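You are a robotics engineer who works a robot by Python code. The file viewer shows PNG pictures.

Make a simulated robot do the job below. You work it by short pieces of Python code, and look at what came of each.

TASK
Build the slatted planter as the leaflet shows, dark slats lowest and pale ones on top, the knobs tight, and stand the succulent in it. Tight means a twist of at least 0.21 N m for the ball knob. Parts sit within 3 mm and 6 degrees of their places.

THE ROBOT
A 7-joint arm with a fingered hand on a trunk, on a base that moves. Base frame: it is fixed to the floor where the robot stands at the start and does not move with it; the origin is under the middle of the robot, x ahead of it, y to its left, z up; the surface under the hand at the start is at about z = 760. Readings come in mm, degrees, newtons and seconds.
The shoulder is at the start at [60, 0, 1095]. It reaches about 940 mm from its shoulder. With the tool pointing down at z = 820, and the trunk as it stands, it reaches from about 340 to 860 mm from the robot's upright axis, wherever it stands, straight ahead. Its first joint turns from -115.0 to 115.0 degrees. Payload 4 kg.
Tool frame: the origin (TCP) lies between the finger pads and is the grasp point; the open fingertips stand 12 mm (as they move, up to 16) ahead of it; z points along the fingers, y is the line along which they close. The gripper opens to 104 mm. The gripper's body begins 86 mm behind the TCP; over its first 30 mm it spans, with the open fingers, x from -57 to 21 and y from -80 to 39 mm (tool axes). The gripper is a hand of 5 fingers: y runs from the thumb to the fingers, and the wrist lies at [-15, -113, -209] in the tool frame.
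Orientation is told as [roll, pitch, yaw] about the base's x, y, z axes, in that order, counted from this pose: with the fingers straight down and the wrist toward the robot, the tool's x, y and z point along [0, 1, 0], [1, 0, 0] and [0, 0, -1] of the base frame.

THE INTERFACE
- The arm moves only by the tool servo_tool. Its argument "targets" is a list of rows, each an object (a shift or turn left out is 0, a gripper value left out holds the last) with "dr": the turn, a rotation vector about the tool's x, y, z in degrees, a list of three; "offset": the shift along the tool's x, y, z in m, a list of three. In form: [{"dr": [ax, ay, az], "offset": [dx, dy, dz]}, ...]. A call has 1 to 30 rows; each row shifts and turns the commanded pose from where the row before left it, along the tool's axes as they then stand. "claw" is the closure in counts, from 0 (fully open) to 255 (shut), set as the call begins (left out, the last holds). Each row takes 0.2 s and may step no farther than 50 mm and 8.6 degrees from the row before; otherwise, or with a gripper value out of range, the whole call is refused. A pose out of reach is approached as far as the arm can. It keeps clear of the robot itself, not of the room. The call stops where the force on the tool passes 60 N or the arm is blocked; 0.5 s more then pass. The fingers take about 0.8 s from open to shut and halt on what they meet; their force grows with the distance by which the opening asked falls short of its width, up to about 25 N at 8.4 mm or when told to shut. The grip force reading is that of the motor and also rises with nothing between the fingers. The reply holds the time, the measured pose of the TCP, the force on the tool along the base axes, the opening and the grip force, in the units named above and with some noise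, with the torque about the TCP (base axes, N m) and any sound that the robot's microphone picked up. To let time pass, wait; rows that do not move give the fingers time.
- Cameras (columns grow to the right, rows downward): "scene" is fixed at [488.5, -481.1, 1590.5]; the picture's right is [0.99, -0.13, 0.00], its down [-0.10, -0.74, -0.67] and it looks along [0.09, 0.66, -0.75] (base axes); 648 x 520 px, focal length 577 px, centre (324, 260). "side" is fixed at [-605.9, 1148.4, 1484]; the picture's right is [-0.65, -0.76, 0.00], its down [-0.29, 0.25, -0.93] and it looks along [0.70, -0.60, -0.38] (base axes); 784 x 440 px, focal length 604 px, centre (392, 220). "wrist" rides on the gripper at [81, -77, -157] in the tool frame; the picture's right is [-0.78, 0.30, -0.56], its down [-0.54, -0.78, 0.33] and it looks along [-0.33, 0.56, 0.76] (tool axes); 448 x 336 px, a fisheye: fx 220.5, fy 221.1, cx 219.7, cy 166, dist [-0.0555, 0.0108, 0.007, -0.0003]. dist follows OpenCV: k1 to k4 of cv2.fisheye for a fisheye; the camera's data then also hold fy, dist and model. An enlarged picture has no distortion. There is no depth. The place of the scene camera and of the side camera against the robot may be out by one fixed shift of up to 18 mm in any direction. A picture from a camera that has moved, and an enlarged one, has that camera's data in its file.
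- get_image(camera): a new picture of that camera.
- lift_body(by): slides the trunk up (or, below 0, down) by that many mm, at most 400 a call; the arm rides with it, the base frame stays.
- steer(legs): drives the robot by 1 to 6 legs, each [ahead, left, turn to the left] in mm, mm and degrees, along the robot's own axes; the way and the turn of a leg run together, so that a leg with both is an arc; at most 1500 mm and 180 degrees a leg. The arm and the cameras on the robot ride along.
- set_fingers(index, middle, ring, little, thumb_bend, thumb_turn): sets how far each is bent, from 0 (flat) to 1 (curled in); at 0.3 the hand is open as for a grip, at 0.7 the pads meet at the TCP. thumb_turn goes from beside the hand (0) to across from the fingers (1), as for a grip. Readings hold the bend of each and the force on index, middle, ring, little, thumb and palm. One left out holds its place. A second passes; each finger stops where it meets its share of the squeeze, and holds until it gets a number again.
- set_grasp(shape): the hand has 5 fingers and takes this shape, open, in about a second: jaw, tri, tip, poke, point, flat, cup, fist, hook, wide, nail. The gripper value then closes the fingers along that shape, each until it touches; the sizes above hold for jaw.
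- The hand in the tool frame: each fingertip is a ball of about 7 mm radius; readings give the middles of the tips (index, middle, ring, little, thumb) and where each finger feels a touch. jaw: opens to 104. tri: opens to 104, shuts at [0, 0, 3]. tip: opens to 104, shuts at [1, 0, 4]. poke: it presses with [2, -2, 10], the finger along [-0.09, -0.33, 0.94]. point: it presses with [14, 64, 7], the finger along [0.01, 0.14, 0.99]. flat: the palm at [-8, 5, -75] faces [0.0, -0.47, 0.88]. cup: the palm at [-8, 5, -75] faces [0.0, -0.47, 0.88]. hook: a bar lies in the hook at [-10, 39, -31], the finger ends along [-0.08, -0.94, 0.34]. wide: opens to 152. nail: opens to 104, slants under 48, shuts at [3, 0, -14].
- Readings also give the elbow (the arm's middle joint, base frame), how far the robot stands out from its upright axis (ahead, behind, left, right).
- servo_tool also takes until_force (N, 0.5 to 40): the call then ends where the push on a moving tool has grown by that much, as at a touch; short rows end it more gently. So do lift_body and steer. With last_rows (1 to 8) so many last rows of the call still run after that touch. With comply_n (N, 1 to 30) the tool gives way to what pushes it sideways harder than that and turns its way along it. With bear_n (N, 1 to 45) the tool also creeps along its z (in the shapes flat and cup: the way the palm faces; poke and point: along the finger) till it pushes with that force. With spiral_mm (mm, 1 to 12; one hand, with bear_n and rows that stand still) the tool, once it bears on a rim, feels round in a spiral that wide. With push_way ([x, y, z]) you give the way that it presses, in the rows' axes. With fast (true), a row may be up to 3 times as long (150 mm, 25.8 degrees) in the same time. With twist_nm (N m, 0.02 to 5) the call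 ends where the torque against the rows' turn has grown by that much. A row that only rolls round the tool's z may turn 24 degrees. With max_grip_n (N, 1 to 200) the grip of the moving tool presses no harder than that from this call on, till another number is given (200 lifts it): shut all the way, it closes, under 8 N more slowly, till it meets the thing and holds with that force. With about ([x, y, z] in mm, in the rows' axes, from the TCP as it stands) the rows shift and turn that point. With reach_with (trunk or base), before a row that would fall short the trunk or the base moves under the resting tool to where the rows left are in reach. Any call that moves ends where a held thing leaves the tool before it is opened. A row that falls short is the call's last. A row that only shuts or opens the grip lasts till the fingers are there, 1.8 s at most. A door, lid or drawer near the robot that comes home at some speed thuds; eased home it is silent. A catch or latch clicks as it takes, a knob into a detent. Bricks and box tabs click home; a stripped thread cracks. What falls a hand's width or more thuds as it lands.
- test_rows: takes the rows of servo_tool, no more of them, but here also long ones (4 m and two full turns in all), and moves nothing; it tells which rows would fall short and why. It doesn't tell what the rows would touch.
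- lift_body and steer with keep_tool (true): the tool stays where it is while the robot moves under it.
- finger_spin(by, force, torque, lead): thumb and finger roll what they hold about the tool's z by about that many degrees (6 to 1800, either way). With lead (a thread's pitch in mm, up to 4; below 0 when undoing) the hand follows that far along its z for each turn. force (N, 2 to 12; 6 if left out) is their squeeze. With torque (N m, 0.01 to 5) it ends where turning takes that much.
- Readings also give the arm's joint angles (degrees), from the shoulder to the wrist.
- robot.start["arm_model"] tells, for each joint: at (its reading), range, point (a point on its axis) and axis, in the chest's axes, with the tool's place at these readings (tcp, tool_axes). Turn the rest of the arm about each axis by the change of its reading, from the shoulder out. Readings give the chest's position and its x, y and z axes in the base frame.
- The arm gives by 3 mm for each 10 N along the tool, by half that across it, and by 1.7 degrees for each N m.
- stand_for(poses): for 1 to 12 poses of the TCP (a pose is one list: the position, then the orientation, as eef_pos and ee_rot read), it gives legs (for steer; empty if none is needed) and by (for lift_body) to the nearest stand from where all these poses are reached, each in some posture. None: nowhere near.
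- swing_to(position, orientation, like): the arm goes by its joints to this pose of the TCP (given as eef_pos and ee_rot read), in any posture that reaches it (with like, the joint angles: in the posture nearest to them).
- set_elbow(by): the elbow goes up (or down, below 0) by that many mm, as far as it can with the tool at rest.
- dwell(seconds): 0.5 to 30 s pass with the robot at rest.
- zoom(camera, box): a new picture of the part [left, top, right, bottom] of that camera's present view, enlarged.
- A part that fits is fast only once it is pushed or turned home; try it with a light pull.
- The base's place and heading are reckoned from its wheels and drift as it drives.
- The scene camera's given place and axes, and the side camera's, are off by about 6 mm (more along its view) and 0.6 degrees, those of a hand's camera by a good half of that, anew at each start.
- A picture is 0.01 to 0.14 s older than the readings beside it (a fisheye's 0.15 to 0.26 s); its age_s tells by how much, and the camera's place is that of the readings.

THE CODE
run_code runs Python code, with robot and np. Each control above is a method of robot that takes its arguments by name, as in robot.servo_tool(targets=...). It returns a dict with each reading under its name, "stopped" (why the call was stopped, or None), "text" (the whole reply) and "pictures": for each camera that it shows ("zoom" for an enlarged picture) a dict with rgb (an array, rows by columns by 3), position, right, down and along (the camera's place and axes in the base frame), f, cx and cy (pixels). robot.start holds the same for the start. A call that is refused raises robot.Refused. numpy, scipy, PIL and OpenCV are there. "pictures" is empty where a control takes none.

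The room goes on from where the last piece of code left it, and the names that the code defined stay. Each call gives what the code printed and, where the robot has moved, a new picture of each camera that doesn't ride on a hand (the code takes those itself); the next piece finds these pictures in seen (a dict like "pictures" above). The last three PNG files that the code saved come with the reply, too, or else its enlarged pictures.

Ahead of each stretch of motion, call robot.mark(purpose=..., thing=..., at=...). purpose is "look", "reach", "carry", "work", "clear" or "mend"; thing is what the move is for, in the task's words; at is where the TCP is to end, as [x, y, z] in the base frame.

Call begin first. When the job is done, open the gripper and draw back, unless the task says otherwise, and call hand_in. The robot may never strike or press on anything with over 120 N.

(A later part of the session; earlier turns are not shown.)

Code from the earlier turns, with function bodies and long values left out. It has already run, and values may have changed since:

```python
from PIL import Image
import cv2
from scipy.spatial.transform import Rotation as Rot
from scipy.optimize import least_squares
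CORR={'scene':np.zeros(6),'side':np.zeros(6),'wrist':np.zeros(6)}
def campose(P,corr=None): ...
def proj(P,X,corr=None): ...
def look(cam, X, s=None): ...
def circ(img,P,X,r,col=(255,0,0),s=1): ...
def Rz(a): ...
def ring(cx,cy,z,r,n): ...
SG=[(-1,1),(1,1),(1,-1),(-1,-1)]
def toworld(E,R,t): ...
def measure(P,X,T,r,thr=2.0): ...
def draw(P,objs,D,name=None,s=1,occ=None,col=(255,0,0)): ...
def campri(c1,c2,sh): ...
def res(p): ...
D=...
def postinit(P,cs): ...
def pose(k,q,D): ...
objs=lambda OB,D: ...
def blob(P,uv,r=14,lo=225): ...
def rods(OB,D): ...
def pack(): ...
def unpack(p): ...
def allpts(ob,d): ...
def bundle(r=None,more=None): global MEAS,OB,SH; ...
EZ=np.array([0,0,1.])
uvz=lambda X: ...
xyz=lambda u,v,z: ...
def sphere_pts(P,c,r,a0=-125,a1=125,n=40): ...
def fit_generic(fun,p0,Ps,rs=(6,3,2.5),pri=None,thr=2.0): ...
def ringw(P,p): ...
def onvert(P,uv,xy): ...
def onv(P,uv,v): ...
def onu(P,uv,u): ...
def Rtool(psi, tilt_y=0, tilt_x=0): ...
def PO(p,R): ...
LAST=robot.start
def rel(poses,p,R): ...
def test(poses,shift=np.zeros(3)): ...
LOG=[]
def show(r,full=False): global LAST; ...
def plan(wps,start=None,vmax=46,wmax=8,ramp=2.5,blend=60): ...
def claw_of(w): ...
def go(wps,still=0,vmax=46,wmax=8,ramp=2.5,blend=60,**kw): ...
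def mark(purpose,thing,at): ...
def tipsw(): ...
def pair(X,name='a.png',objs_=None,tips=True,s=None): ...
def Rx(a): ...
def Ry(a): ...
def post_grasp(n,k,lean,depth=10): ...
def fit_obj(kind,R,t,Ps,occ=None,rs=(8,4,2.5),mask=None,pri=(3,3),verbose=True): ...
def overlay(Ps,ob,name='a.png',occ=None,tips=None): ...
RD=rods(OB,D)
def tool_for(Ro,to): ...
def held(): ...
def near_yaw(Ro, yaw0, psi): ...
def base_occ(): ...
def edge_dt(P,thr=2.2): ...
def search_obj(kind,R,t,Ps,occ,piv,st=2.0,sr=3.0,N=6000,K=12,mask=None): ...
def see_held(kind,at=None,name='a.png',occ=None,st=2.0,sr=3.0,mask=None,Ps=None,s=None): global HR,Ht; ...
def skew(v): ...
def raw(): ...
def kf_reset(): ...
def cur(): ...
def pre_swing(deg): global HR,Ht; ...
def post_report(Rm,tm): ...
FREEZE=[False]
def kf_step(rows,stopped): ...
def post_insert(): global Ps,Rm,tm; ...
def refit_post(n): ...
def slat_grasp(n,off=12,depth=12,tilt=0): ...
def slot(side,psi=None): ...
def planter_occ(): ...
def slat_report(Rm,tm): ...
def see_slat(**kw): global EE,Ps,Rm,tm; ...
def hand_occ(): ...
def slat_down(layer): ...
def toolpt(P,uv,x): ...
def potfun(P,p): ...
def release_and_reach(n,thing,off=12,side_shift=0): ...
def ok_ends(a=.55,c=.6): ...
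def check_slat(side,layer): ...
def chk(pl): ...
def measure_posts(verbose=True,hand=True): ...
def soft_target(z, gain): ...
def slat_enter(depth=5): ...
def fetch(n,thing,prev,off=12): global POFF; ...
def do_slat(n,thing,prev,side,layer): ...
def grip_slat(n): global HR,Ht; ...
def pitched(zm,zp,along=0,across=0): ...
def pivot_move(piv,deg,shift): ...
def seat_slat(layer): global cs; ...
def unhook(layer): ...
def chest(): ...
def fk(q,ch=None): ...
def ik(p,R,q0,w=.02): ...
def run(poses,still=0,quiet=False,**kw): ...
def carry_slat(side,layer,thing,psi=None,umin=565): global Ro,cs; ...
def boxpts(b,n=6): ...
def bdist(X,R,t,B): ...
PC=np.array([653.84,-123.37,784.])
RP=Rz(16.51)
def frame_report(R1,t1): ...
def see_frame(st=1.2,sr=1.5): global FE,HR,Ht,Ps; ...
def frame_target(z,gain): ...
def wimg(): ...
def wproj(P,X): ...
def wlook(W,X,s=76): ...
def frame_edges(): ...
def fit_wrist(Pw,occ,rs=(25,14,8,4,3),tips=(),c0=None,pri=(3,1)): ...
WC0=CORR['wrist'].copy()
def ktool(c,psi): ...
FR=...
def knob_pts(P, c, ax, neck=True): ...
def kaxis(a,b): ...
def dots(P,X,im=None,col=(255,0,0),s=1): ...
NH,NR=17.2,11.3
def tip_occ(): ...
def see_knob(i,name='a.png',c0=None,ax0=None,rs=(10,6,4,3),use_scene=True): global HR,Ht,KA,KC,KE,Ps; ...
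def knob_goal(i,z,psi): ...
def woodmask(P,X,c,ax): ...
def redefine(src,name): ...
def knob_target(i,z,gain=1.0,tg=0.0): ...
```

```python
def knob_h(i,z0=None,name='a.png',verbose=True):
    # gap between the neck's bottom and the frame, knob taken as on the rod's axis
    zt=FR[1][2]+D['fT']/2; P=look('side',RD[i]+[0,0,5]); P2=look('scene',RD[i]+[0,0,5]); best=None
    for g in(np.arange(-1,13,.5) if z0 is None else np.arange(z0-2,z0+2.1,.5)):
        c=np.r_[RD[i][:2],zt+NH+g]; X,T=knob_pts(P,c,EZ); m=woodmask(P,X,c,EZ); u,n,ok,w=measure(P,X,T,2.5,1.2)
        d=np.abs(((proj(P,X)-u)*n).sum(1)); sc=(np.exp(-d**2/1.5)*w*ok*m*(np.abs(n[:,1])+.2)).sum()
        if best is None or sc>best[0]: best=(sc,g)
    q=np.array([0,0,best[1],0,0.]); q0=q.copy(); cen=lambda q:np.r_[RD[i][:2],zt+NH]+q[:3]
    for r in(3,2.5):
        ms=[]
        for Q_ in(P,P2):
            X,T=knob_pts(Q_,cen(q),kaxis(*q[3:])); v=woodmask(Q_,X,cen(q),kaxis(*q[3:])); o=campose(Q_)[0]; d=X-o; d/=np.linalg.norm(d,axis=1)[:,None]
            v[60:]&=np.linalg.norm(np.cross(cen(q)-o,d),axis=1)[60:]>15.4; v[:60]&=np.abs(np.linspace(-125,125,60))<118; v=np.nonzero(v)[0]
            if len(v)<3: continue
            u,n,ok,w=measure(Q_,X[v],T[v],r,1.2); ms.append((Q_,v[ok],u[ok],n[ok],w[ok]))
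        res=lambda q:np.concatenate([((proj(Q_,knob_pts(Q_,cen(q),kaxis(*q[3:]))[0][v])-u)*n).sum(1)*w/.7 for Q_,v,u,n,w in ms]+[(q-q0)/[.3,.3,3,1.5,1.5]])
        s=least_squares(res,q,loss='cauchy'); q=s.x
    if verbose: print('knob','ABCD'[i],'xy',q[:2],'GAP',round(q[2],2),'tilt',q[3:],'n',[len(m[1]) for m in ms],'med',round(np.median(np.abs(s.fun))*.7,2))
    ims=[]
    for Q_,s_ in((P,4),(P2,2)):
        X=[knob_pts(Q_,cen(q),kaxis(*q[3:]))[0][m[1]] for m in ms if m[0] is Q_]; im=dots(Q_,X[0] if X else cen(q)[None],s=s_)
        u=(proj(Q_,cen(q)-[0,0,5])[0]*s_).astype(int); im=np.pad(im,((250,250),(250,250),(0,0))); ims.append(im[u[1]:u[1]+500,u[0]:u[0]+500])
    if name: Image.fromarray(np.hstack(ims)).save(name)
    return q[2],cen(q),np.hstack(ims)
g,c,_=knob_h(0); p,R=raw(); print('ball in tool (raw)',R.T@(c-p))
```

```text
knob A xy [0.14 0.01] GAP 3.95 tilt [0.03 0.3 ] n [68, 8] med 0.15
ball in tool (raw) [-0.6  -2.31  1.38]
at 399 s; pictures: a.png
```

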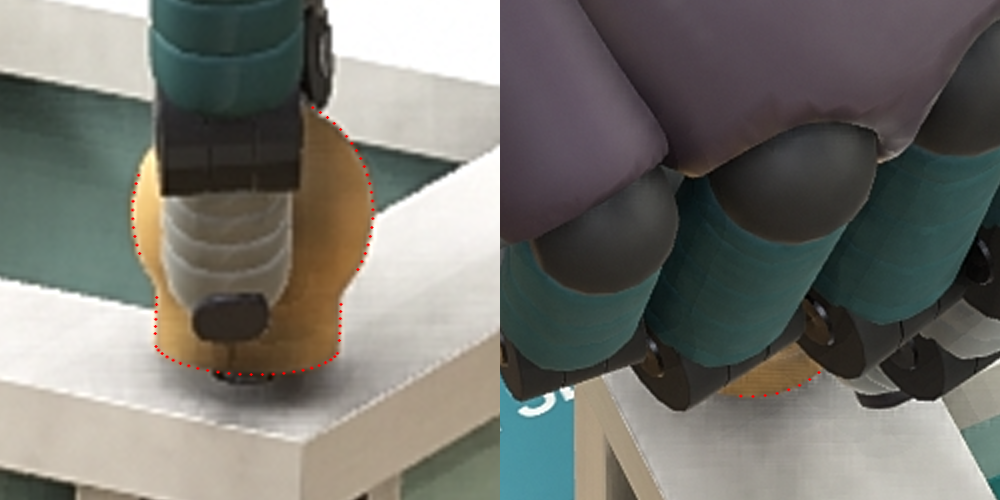

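```python
mark('work','ball knob',raw()[0]-[0,0,4])
r=robot.finger_spin(by=360,force=6,torque=0.28,lead=1.2); show(r,True); kf_reset()
g,c,_=knob_h(0); p,R=raw(); print('ball in tool (raw)',R.T@(c-p))
```

```text
time_s: 419.0
eef_pos: [568.3, -77.4, 926.1]
ee_rot: [0.1, 1.5, -51.4]
wrist_force: [0.2, 0.4, -0.4]
ft_torque: [0.0, -0.01, -0.02]
width: 31.1
grasp_force: 0.0
shape: tip
bend: [0.59, 0.95, 0.97, 0.99, 0.6, 1.0]
finger forces: [0.0, 0.1, 0.1, 0.0, 0.1, 0.0]
fingertips: [[5.3, 21.7, 4.0], [-7.7, -2.0, -50.7], [-25.9, -6.0, -59.3], [-37.6, -6.7, -66.2], [-7.1, -23.3, 3.7]]
joint angles: [-5.2, 24.8, -12.8, 117.8, -59.4, 22.5, 99.0]
elbow: [278.6, 46.6, 1414.0]
trunk travel left (down, up): [-675.0, 315.0]
robot x, y, heading: [71.0, 35.2, -0.0]
stands out: [542.0, 276.0, 276.0, 276.0]
chest position: [72.1, 35.1, 1095.5]
chest axes: [[1.0, -0.0019, -0.0012], [0.0019, 1.0, -0.0005], [0.0012, 0.0005, 1.0]]
fingers rolled: 357.0
strokes: 10
knob A xy [0.1  0.09] GAP 2.84 tilt [-0.79  1.38] n [64] med 0.19
ball in tool (raw) [-0.14 -1.65  1.67]
at 419 s; pictures: scene, side, a.png
```

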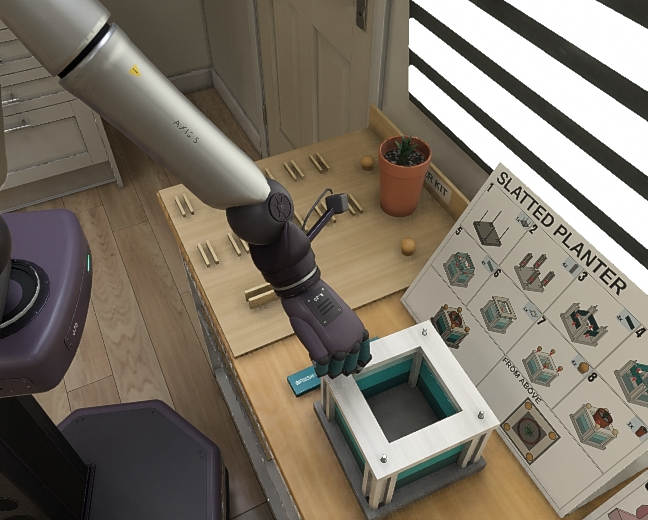

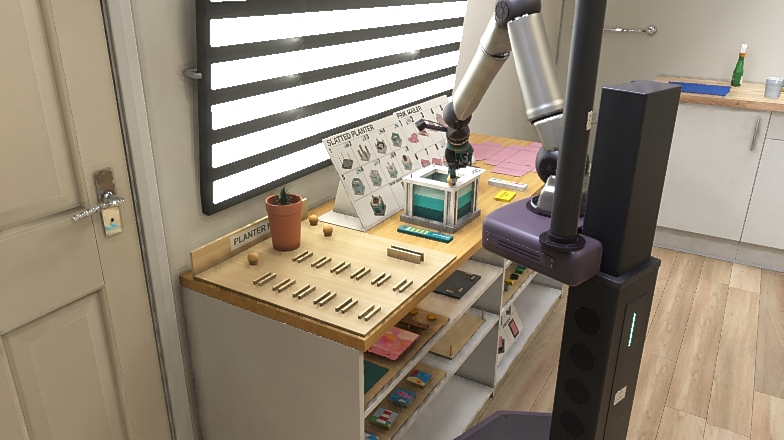

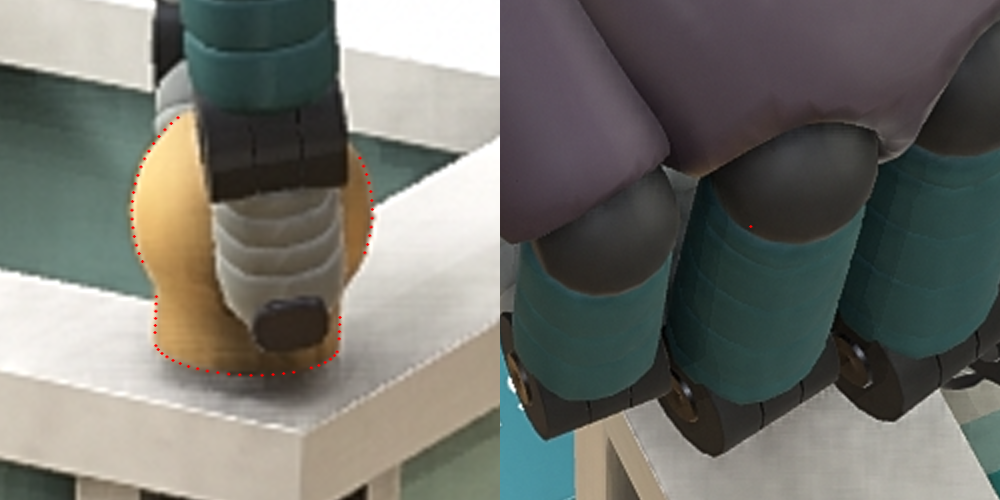

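```python
r=robot.finger_spin(by=1200,force=6,torque=0.28,lead=1.1); show(r,True); kf_reset()
g,c,_=knob_h(0); p,R=raw(); print('ball in tool (raw)',R.T@(c-p))
```

```text
time_s: 495.1
eef_pos: [564.4, -83.5, 918.3]
ee_rot: [-1.3, -0.6, -165.7]
wrist_force: [0.9, 0.0, -0.6]
mean force: [0.15, -0.54, -0.92]
ft_torque: [0.01, -0.04, 0.03]
width: 33.0
grasp_force: 0.0
shape: tip
bend: [0.57, 0.93, 0.95, 0.96, 0.57, 1.0]
finger forces: [0.0, 0.0, 0.1, 0.0, 0.1, 0.0]
fingertips: [[-0.6, 23.9, 4.3], [-7.9, -3.8, -47.3], [-24.4, -6.4, -56.6], [-36.1, -7.7, -62.1], [-0.2, -25.0, 2.8]]
joint angles: [-6.8, 50.6, -24.5, 77.0, 2.1, 89.5, 149.3]
elbow: [399.4, 65.3, 1321.3]
trunk travel left (down, up): [-675.0, 315.0]
robot x, y, heading: [71.0, 35.2, -0.0]
stands out: [663.0, 276.0, 276.0, 276.0]
chest position: [72.2, 33.2, 1095.9]
chest axes: [[1.0, -0.002, -0.0019], [0.002, 1.0, -0.0005], [0.0019, 0.0005, 1.0]]
fingers rolled: 1200.0
strokes: 29
knob A xy [0.15 0.47] GAP -0.16 tilt [0.77 7.25] n [36, 20] med 0.58
ball in tool (raw) [-6.86 -4.57 -3.07]
at 495 s; pictures: scene, side, a.png
```

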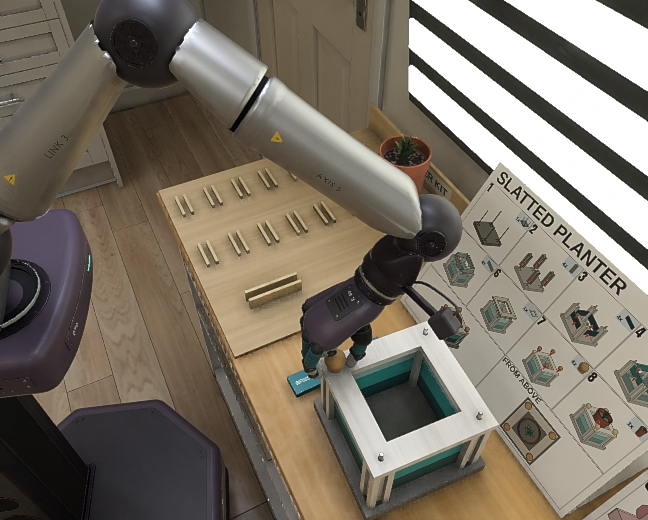

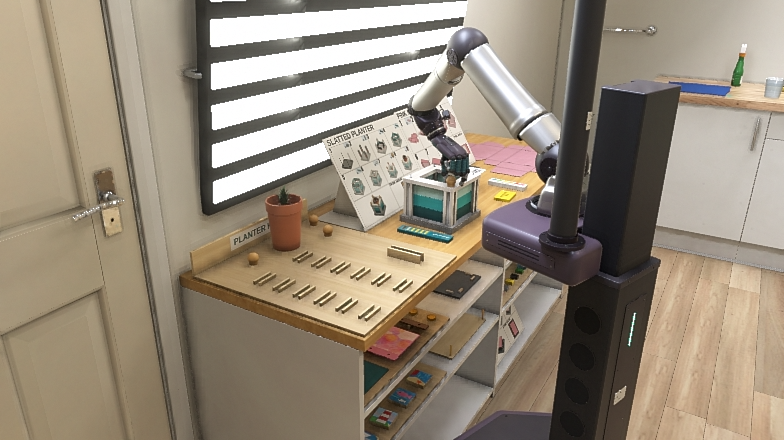

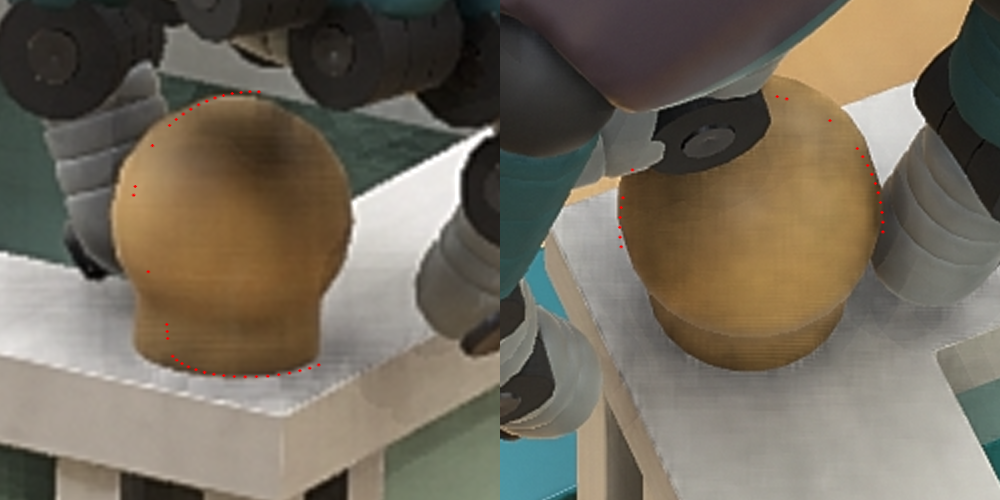

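```python
print({k:v for k,v in r.items() if k not in('pictures','text')}.keys())
def see_planter(st=3,sr=2,name='b.png'):
    global FR,PC,RP,RD
    oc=tip_occ()+[(np.eye(3),RD[i]+[0,0,6],np.array([[-16,-16,-19,16,16,16.]])) for i in KON]
    Ps=[look('scene',FR[1]+FR[0]@[i*52,j*52,0]) for i,j in SG]+[look('side',FR[1]+FR[0]@[s*35,s*35,0]) for s in(-1,1)]
    R1,t1,c=search_obj('frame',*FR,Ps,oc,FR[1],st,sr,N=4500); R1,t1=fit_obj('frame',R1,t1,Ps,oc,rs=(4,2.5,2))
    dR=Rz(np.degrees(Rot.from_matrix(R1@FR[0].T).as_rotvec()[2])); mv=lambda X:np.r_[(t1+dR@(X-FR[1]))[:2],X[2]]
    print('frame moved',t1-FR[1],Rot.from_matrix(R1@FR[0].T).as_rotvec(degrees=True),'cost',c)
    RD=np.array([mv(X) for X in RD]); PC=mv(PC); RP=dR@RP; FR=(dR@FR[0],mv(FR[1]))
    ims=[dots(P,np.vstack([ring(*X,2.0,12)[:,:3] for X in RD]),draw(P,[('frame',R1,t1)],D,occ=oc),(0,0,255)) for P in Ps]
    a=np.hstack([i[60:460,124:524] for i in ims[:4]]); b=np.hstack([cv2.resize(i,(800,449))[:440] for i in ims[4:]]); Image.fromarray(np.vstack([a,b])).save(name)
KON=[0]; RD0=RD.copy(); FR0=FR; PC0=PC.copy(); RP0=RP.copy()
see_planter(); print(RD-RD0)
g,c,_=knob_h(0); p,R=raw(); print('ball in tool (raw)',R.T@(c-p))
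```

```text
dict_keys(['stopped', 'time_s', 'eef_pos', 'ee_rot', 'wrist_force', 'mean force', 'ft_torque', 'width', 'grasp_force', 'shape', 'bend', 'finger forces', 'fingertips', 'joint angles', 'elbow', 'trunk travel left (down, up)', 'robot x, y, heading', 'stands out', 'chest position', 'chest axes', 'fingers rolled', 'strokes'])
fit frame n [67, 103, 108, 114, 261, 261] inl 877 med 0.3 dt [ 0.04 -0.01 -0.03] dR [ 0.06 -0.   -0.06] sd [0.02 0.02 0.03 0.02 0.02 0.02]
frame moved [-0.92  1.21 -0.08] [-0.04 -0.06 -1.36] cost 0.17971426527665685
[[ 0.23  3.27  0.  ]
 [ 1.14  0.07  0.  ]
 [-2.06 -0.83  0.  ]
 [-2.97  2.36  0.  ]]
knob A xy [0.23 0.19] GAP -0.15 tilt [ 0.08 -0.13] n [92, 57] med 0.16
ball in tool (raw) [-9.68 -5.61 -3.03]
at 495 s; pictures: b.png, a.png
```

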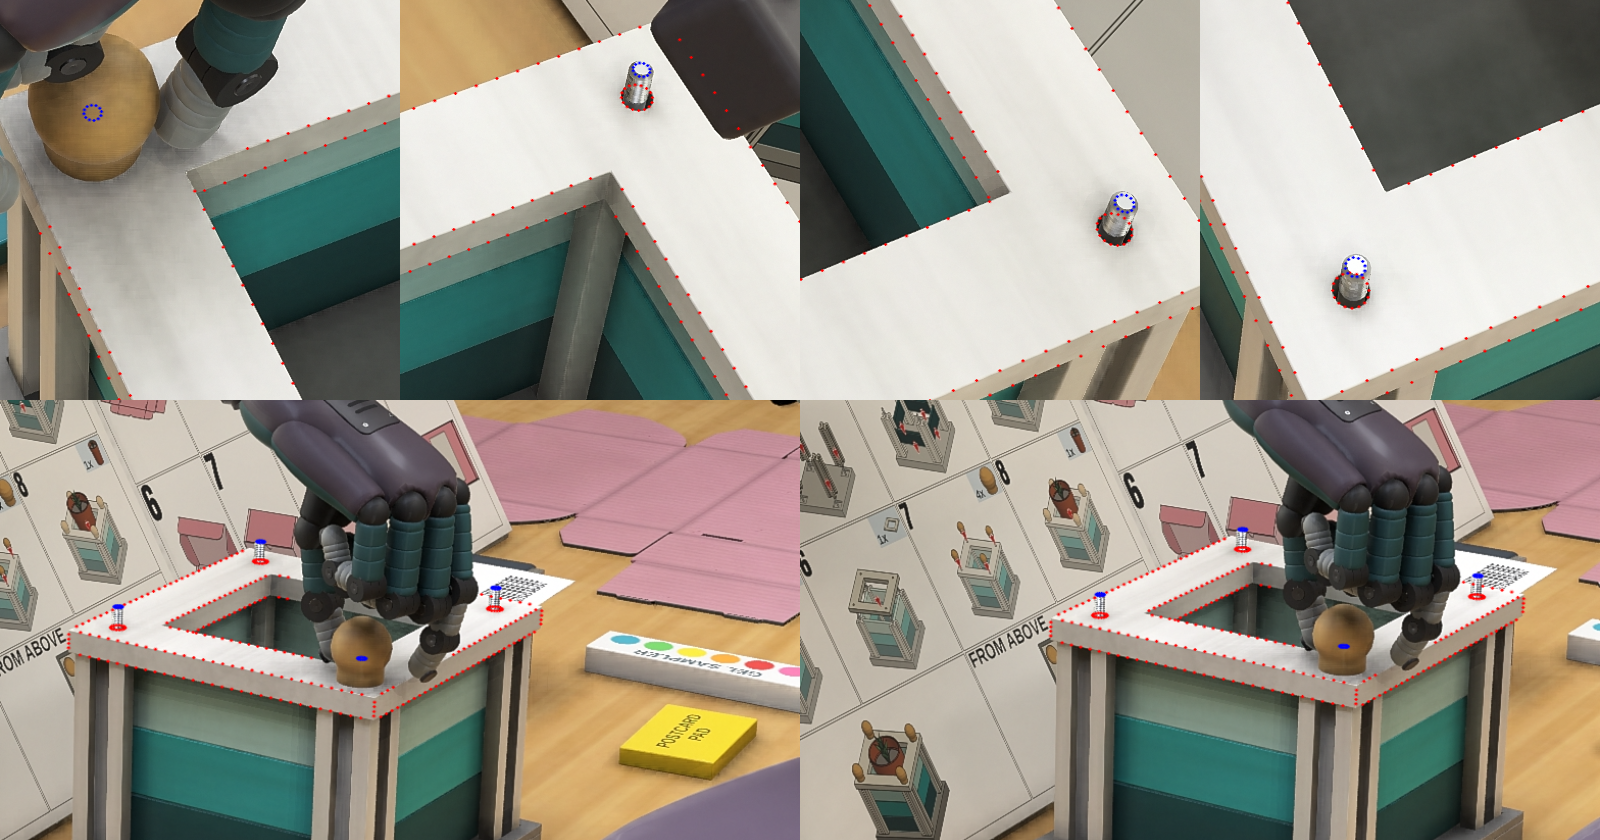

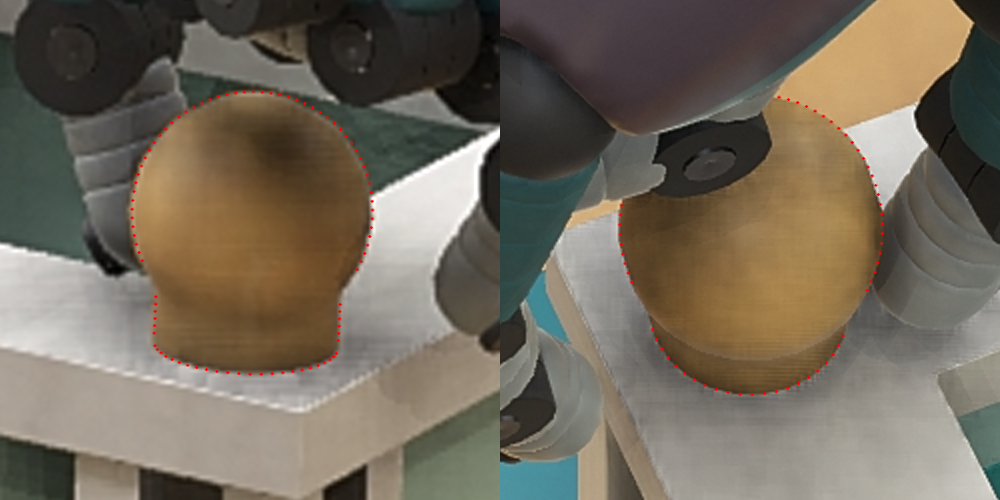

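```python
FREEZE[0]=False; kf_reset(); cA=c.copy()
KG=np.array([0,-1.5,3.0])
def ktool2(c,psi): R=Rtool(psi); return np.array(c)-R@KG,R
pa,Ra=ktool2(cA,-58); mark('mend','ball knob',pa)
p,R=cur(); a1=ktool2(cA+[0,0,22],-165); a2=ktool2(cA+[0,0,22],-72)
pl=plan([(*a1,10),(*a2,10),(pa,Ra)],vmax=14,wmax=8)
if chk(pl):
    run(pl,claw=claw_of(52)); p,R=raw(); print('ball in tool (raw)',R.T@(cA-p),'kf',cur()[1].T@(cA-cur()[0]))
    Ps=pair(cA,tips=[0,4]); W=wimg(); CORR['wrist']=WC0.copy(); P=wlook(W,cA,90); im=dots(P,knob_pts(P,cA,EZ)[0]); circ(im,P,tipsw()[[0,4]],7,col=(255,255,0),s=1); Image.fromarray(im).save('b.png')
```

```text
t 499.3 uvz [ 514.32 -253.68  924.9 ] rot [-0.3, 0.1, -39.3] F [0.0, -0.5, -0.3] T [-0.02, 0.03, 0.05] w 50.6 ff [0.0, 0.1, 0.0, 0.0, 0.1, 0.0] stop None
   n 19 err [ 0.04 -0.08  0.22] [-0.09  0.15 -0.08] raw [ 0.04 -0.16  0.41] J [-15.2, 25.4, -26.4, 120.7, -60.9, 9.7, 91.3] chest z 1094.4
ball in tool (raw) [ 0.11 -1.63  3.41] kf [ 0.05 -1.58  3.22]
at 499 s; pictures: scene, side, a.png, b.png
```

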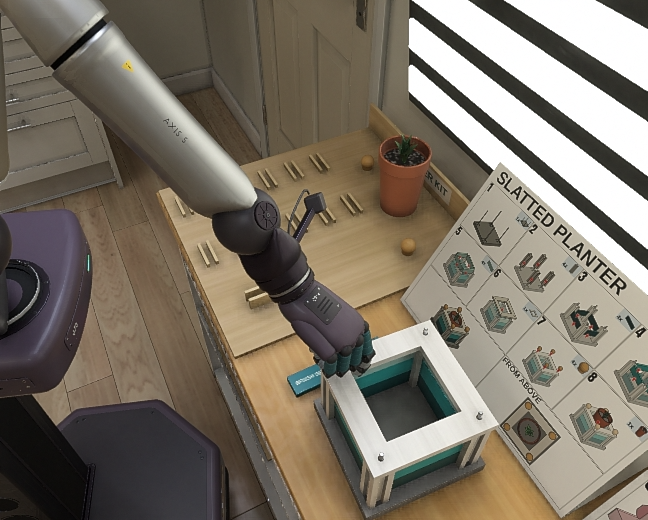

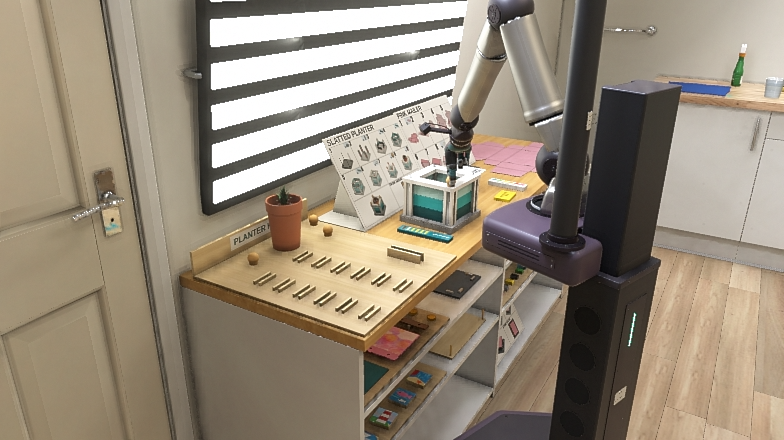

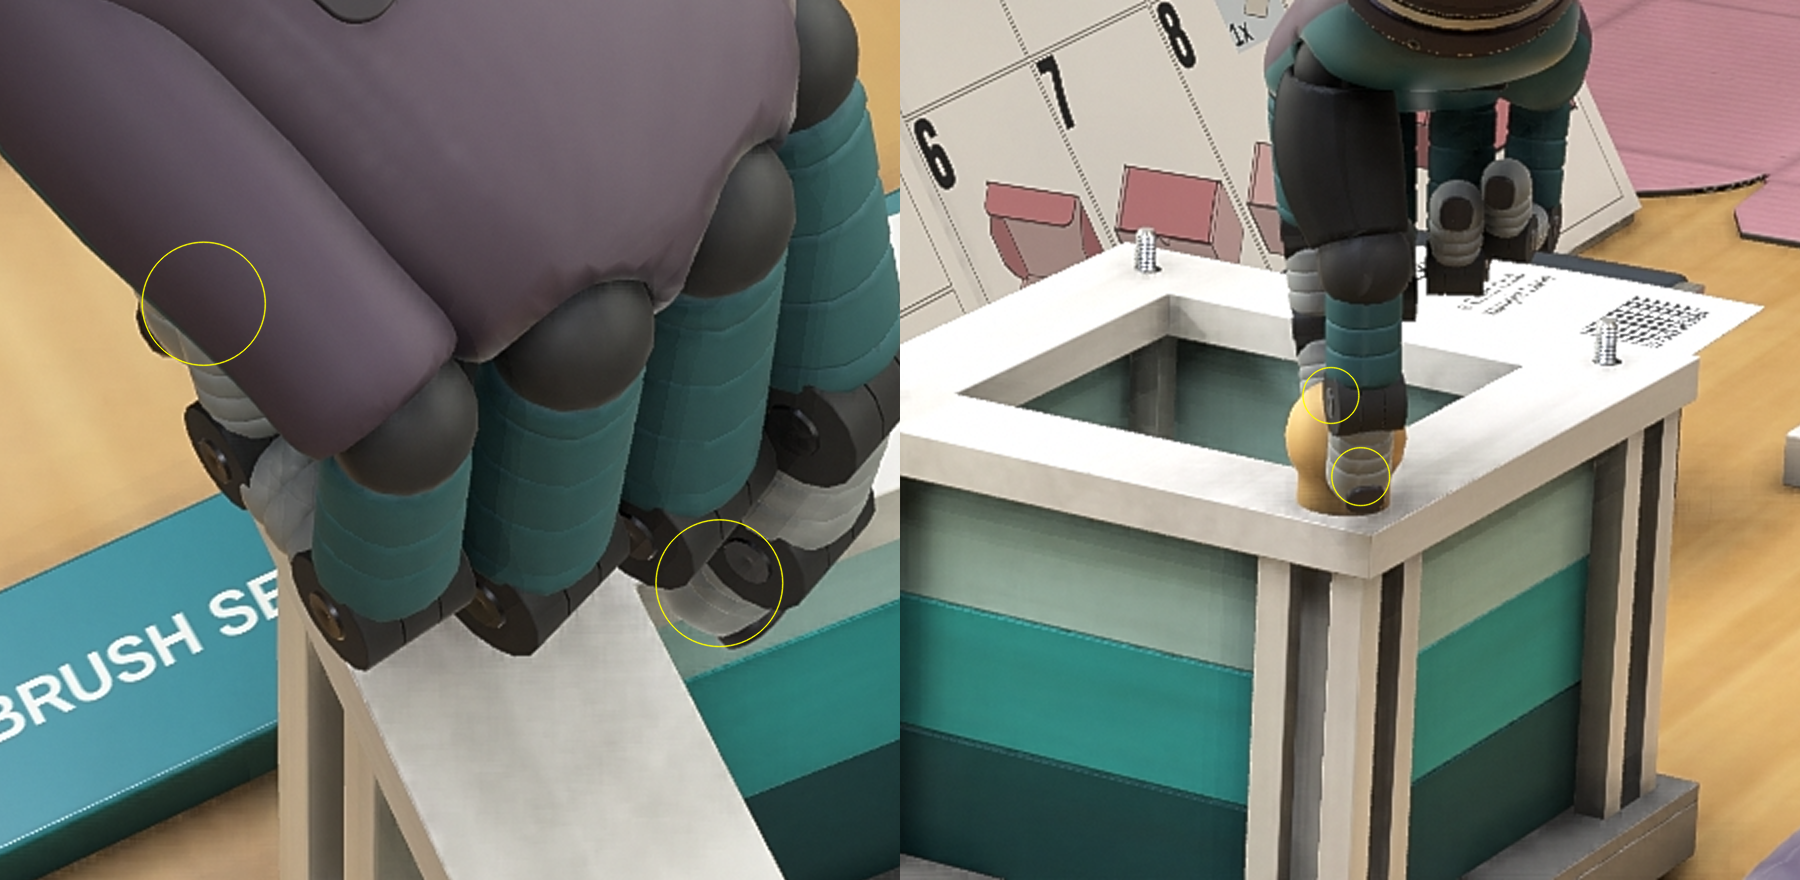

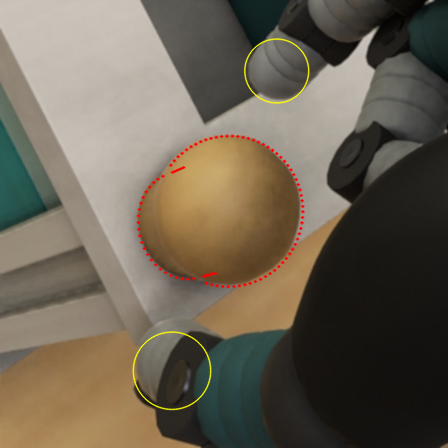

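```python
mark('work','ball knob',cur()[0])
r=run([],still=5,claw=255,max_grip_n=200); print(r['fingertips'],r['touch'],r.get('mean force'))
def turn_rows(c,degs):
    p,R=cur(); return [(c+Rz(-a)@(p-c),Rz(-a)@R) for a in degs]
Ps=pair(cA,tips=[0,4],name='b.png')
```

```text
t 501.7 uvz [ 514.07 -253.8   925.2 ] rot [-0.3, 0.0, -39.5] F [-2.7, -1.1, 1.4] T [0.01, -0.01, -0.1] w 20.1 ff [22.4, 0.0, 0.1, 0.0, 23.4, 0.0] stop None
[[1.1, 17.0, 3.9], [-8.0, -4.3, -56.3], [-25.2, -6.1, -64.3], [-36.1, -7.1, -69.9], [0.6, -20.4, 2.5]] [[1.8, 12.7, 5.0], None, None, None, [0.0, -16.7, 3.3]] [-0.34, -0.15, 0.41]
at 502 s; pictures: scene, side, b.png
```

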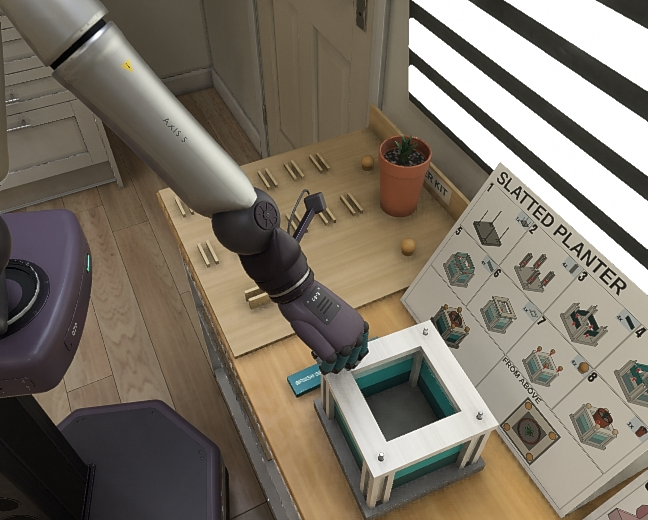

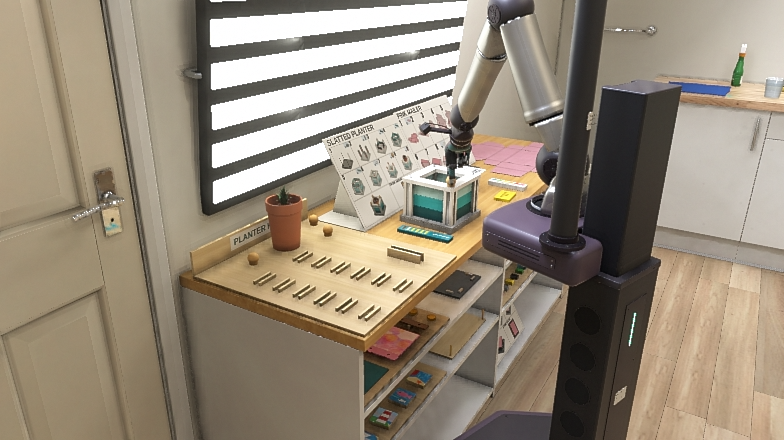

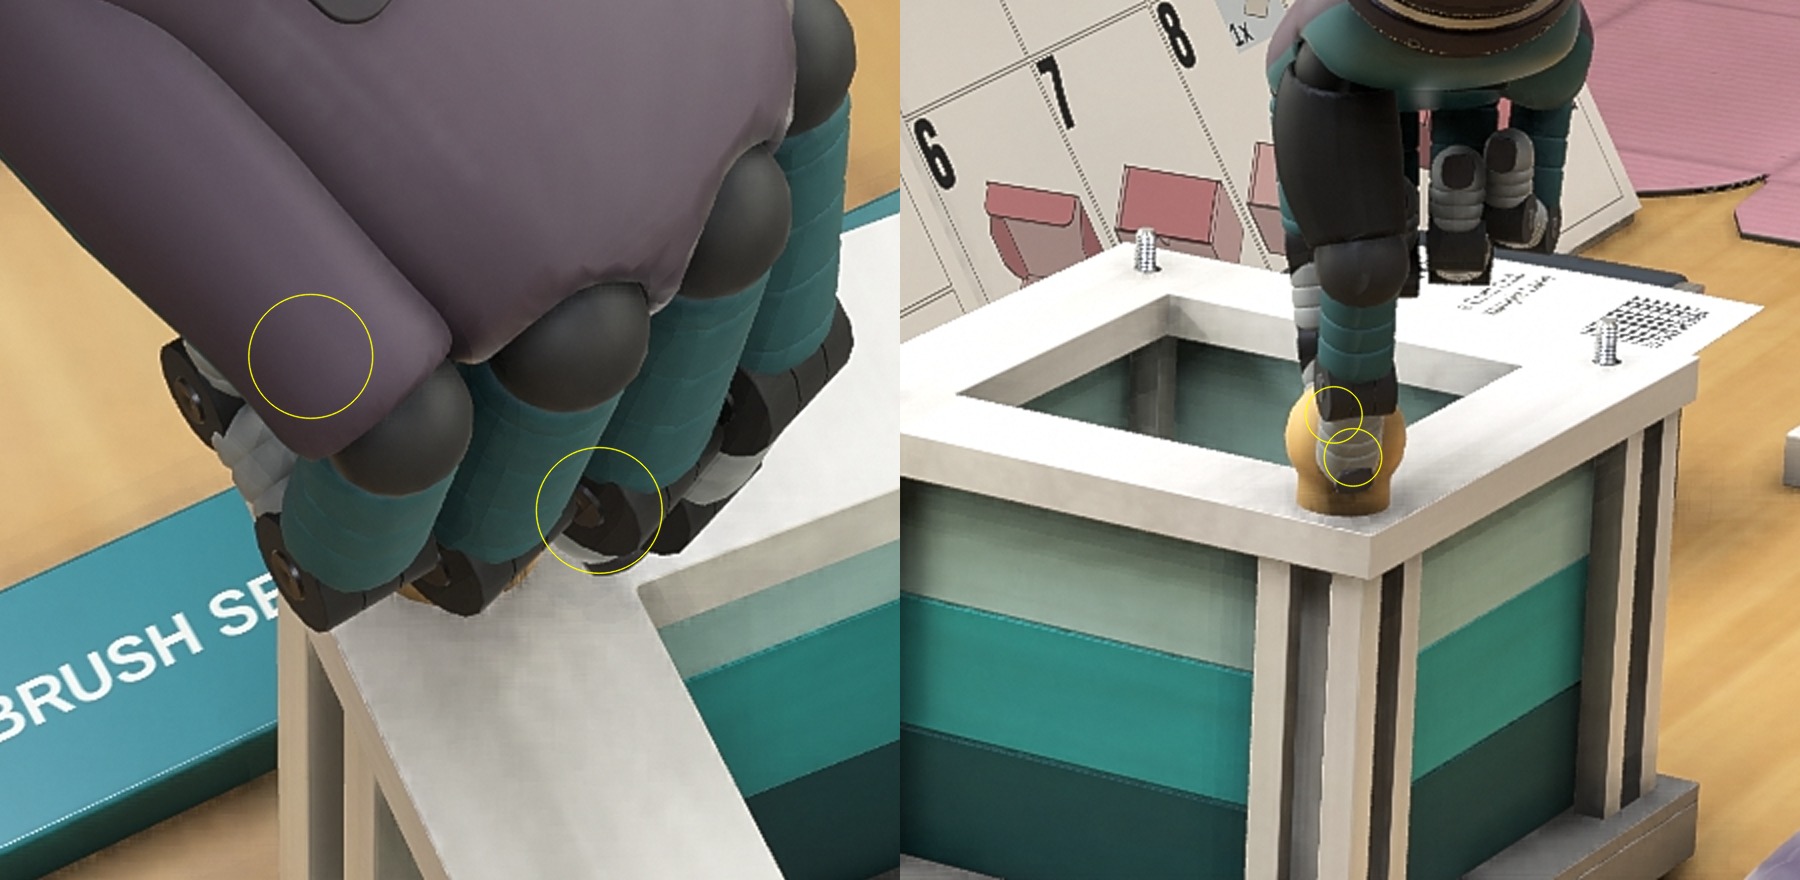

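```python
FREEZE[0]=True; tot=0
for k in range(4):
    tz=LAST['ft_torque'][2]
    r=run(turn_rows(cA,[2.5,5,7.5,10]),twist_nm=max(.05,0.29-tz),quiet=True); print('   tips',r['fingertips'][0],r['fingertips'][4],r['touch'][0],r['touch'][4])
    if r['stopped'] or r['ft_torque'][2]>0.26 or np.hypot(*r['wrist_force'][:2])>7: break
Ps=pair(cA,tips=[0,4],name='b.png')
```

```text
t 502.9 uvz [ 514.36 -253.27  925.1 ] rot [-0.4, -0.1, -49.0] F [2.7, 1.4, 0.6] T [0.01, -0.04, 0.0] w 19.4 ff [22.5, 0.0, 0.0, 0.0, 21.9, 0.0] stop None
   tips [1.5, 16.3, 5.0] [-1.7, -18.7, 3.2] [2.3, 13.1, 5.0] [-2.6, -14.9, 3.4]
t 504.5 uvz [ 513.33 -254.72  924.9 ] rot [0.0, 0.0, -58.9] F [2.2, 2.4, 2.4] T [-0.02, -0.07, 0.21] w 19.5 ff [23.7, 0.0, 0.0, 0.0, 24.3, 0.0] stop None
   tips [2.7, 16.7, 3.6] [-3.4, -19.0, 2.8] [1.6, 12.4, 4.4] [-1.5, -15.1, 3.1]
t 505.7 uvz [ 512.63 -255.85  924.7 ] rot [0.0, -0.1, -63.8] F [-0.1, -0.7, 2.4] T [-0.04, -0.03, 0.25] w 19.4 ff [24.9, 0.0, 0.1, 0.0, 24.9, 0.0] stop stopped in row 3: the torque grew by the amount asked; the commanded pose is now the measured one
   tips [0.8, 14.8, 3.5] [-0.7, -20.0, 3.5] [-0.7, 12.5, 4.2] [-1.3, -15.1, 3.9]
at 506 s; pictures: scene, side, b.png
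```

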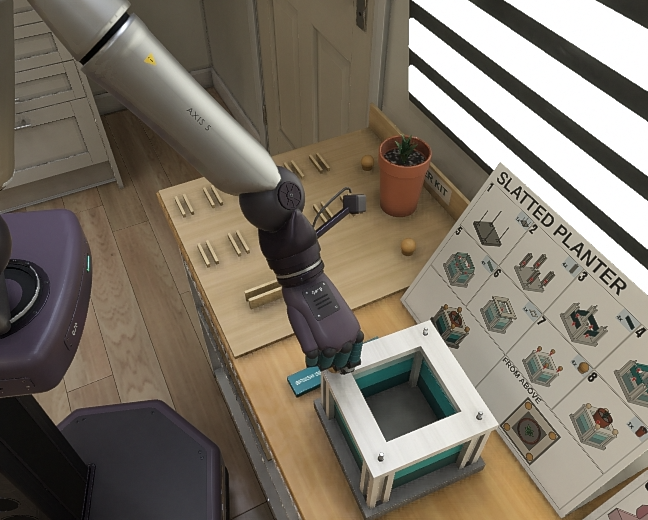

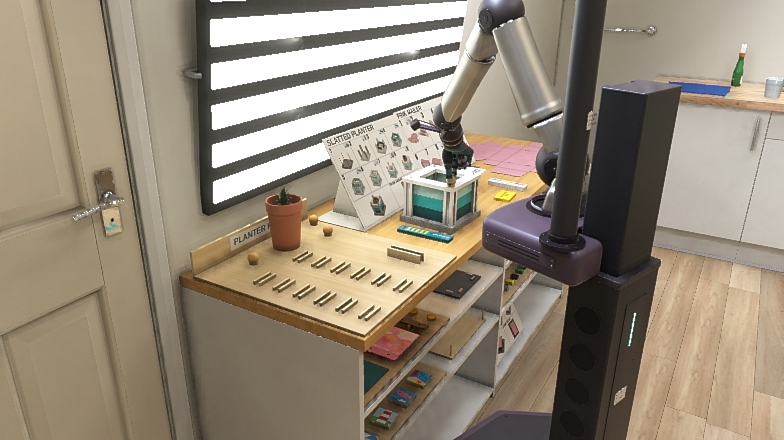

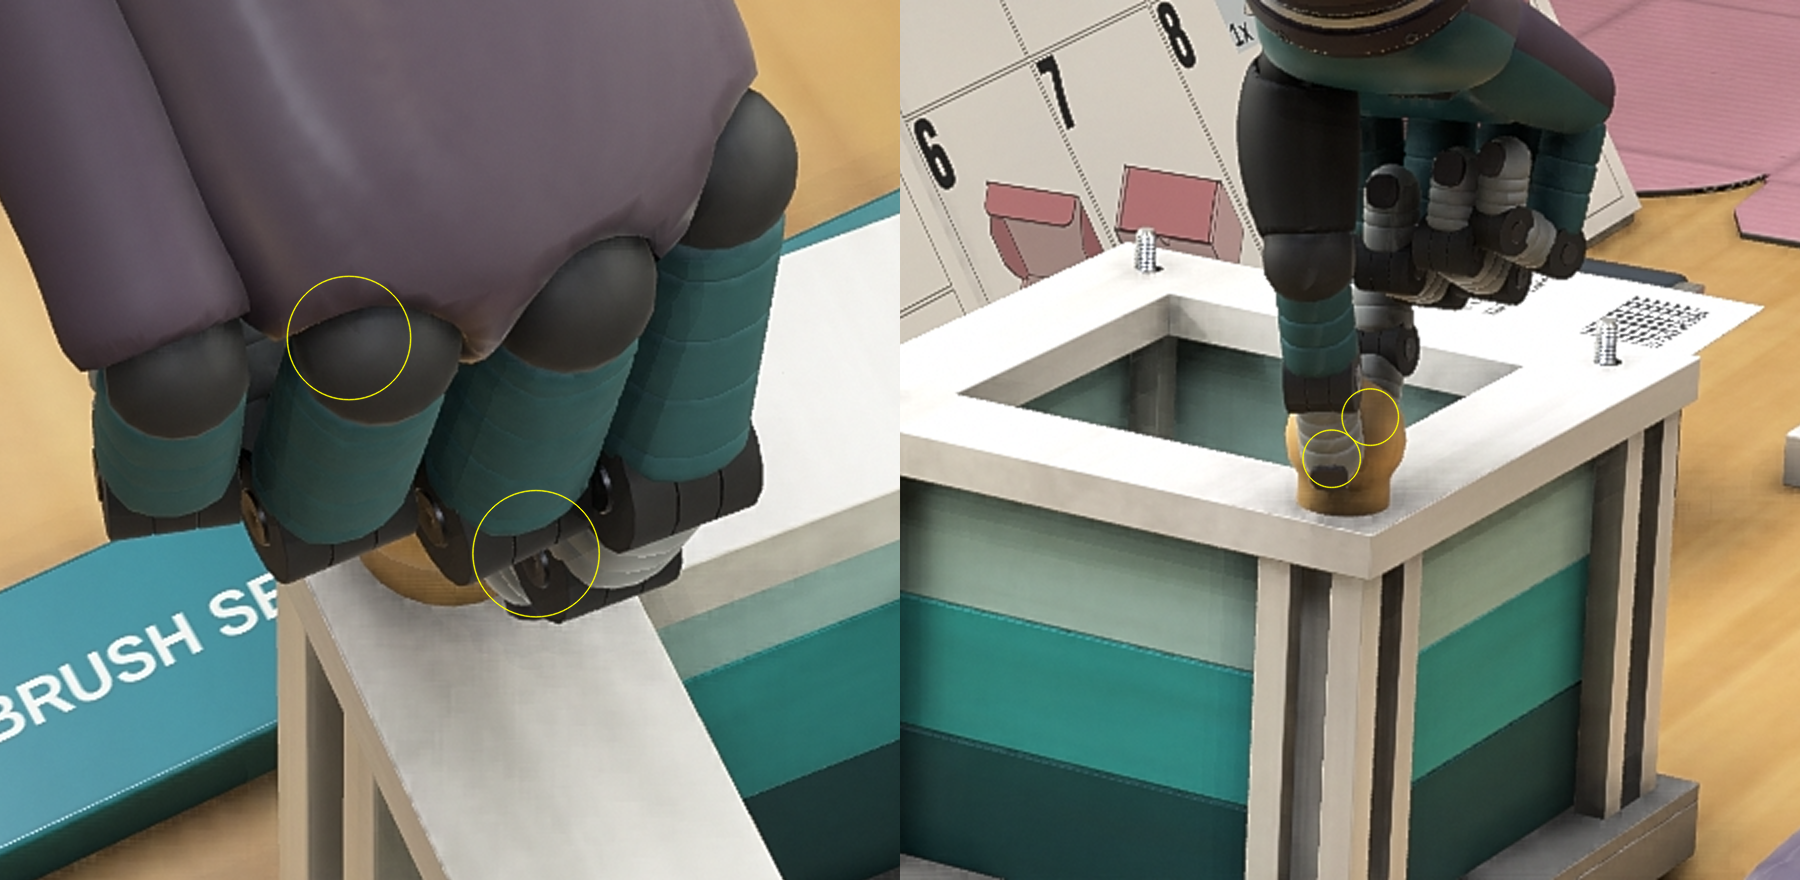

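```python
r=robot.get_image(camera='wrist'); print(r['text'][:600])
r=robot.zoom(camera='side',box=[400,150,500,206]); print(r['text'][:300])
print(np.std([l['ft_torque'] for l in LOG if 'ft_torque' in l and l['width']>25 and max(l['finger forces'])<.5],axis=0),np.mean([l['ft_torque'] for l in LOG if 'ft_torque' in l and l['width']>25 and max(l['finger forces'])<.5],axis=0))
Image.fromarray(r['pictures']['zoom']['rgb']).save('a.png')
```

```text
taken
7.84 times; it has an f, cx and cy of its own
[0.02 0.02 0.02] [0. 0. 0.]
at 506 s; pictures: a.png
```

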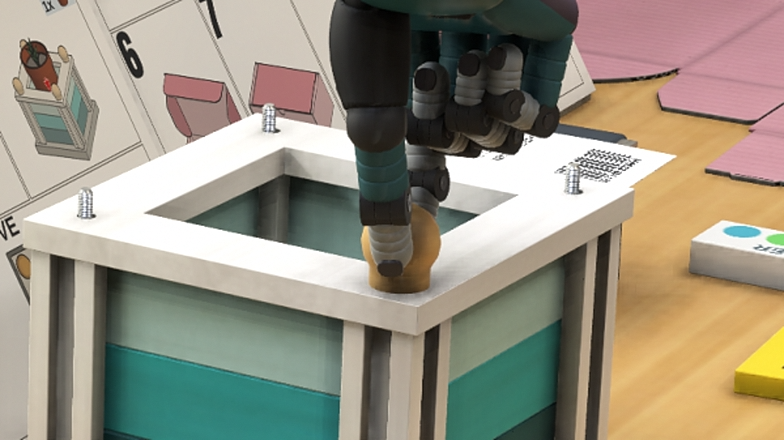

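```python
kf_reset()
r=run(turn_rows(cA,[2,4,6,8]),twist_nm=.08,quiet=True); print('   tips',r['fingertips'][0],r['fingertips'][4],r['touch'][0],r['touch'][4])
g,c,_=knob_h(0,0)
```

```text
t 507.2 uvz [ 512.79 -255.38  925.  ] rot [-0.2, -0.1, -71.4] F [-1.6, -0.3, 2.7] T [-0.02, -0.03, 0.39] w 19.3 ff [25.0, 0.0, 0.0, 0.1, 24.8, 0.1] stop None
   tips [0.1, 16.4, 2.7] [-0.6, -19.1, 3.1] [-0.3, 12.1, 3.8] [-0.3, -14.2, 3.4]
knob A xy [0.37 0.2 ] GAP -0.16 tilt [ 0.78 -0.21] n [64, 14] med 0.12
at 507 s; pictures: scene, side, a.png
```

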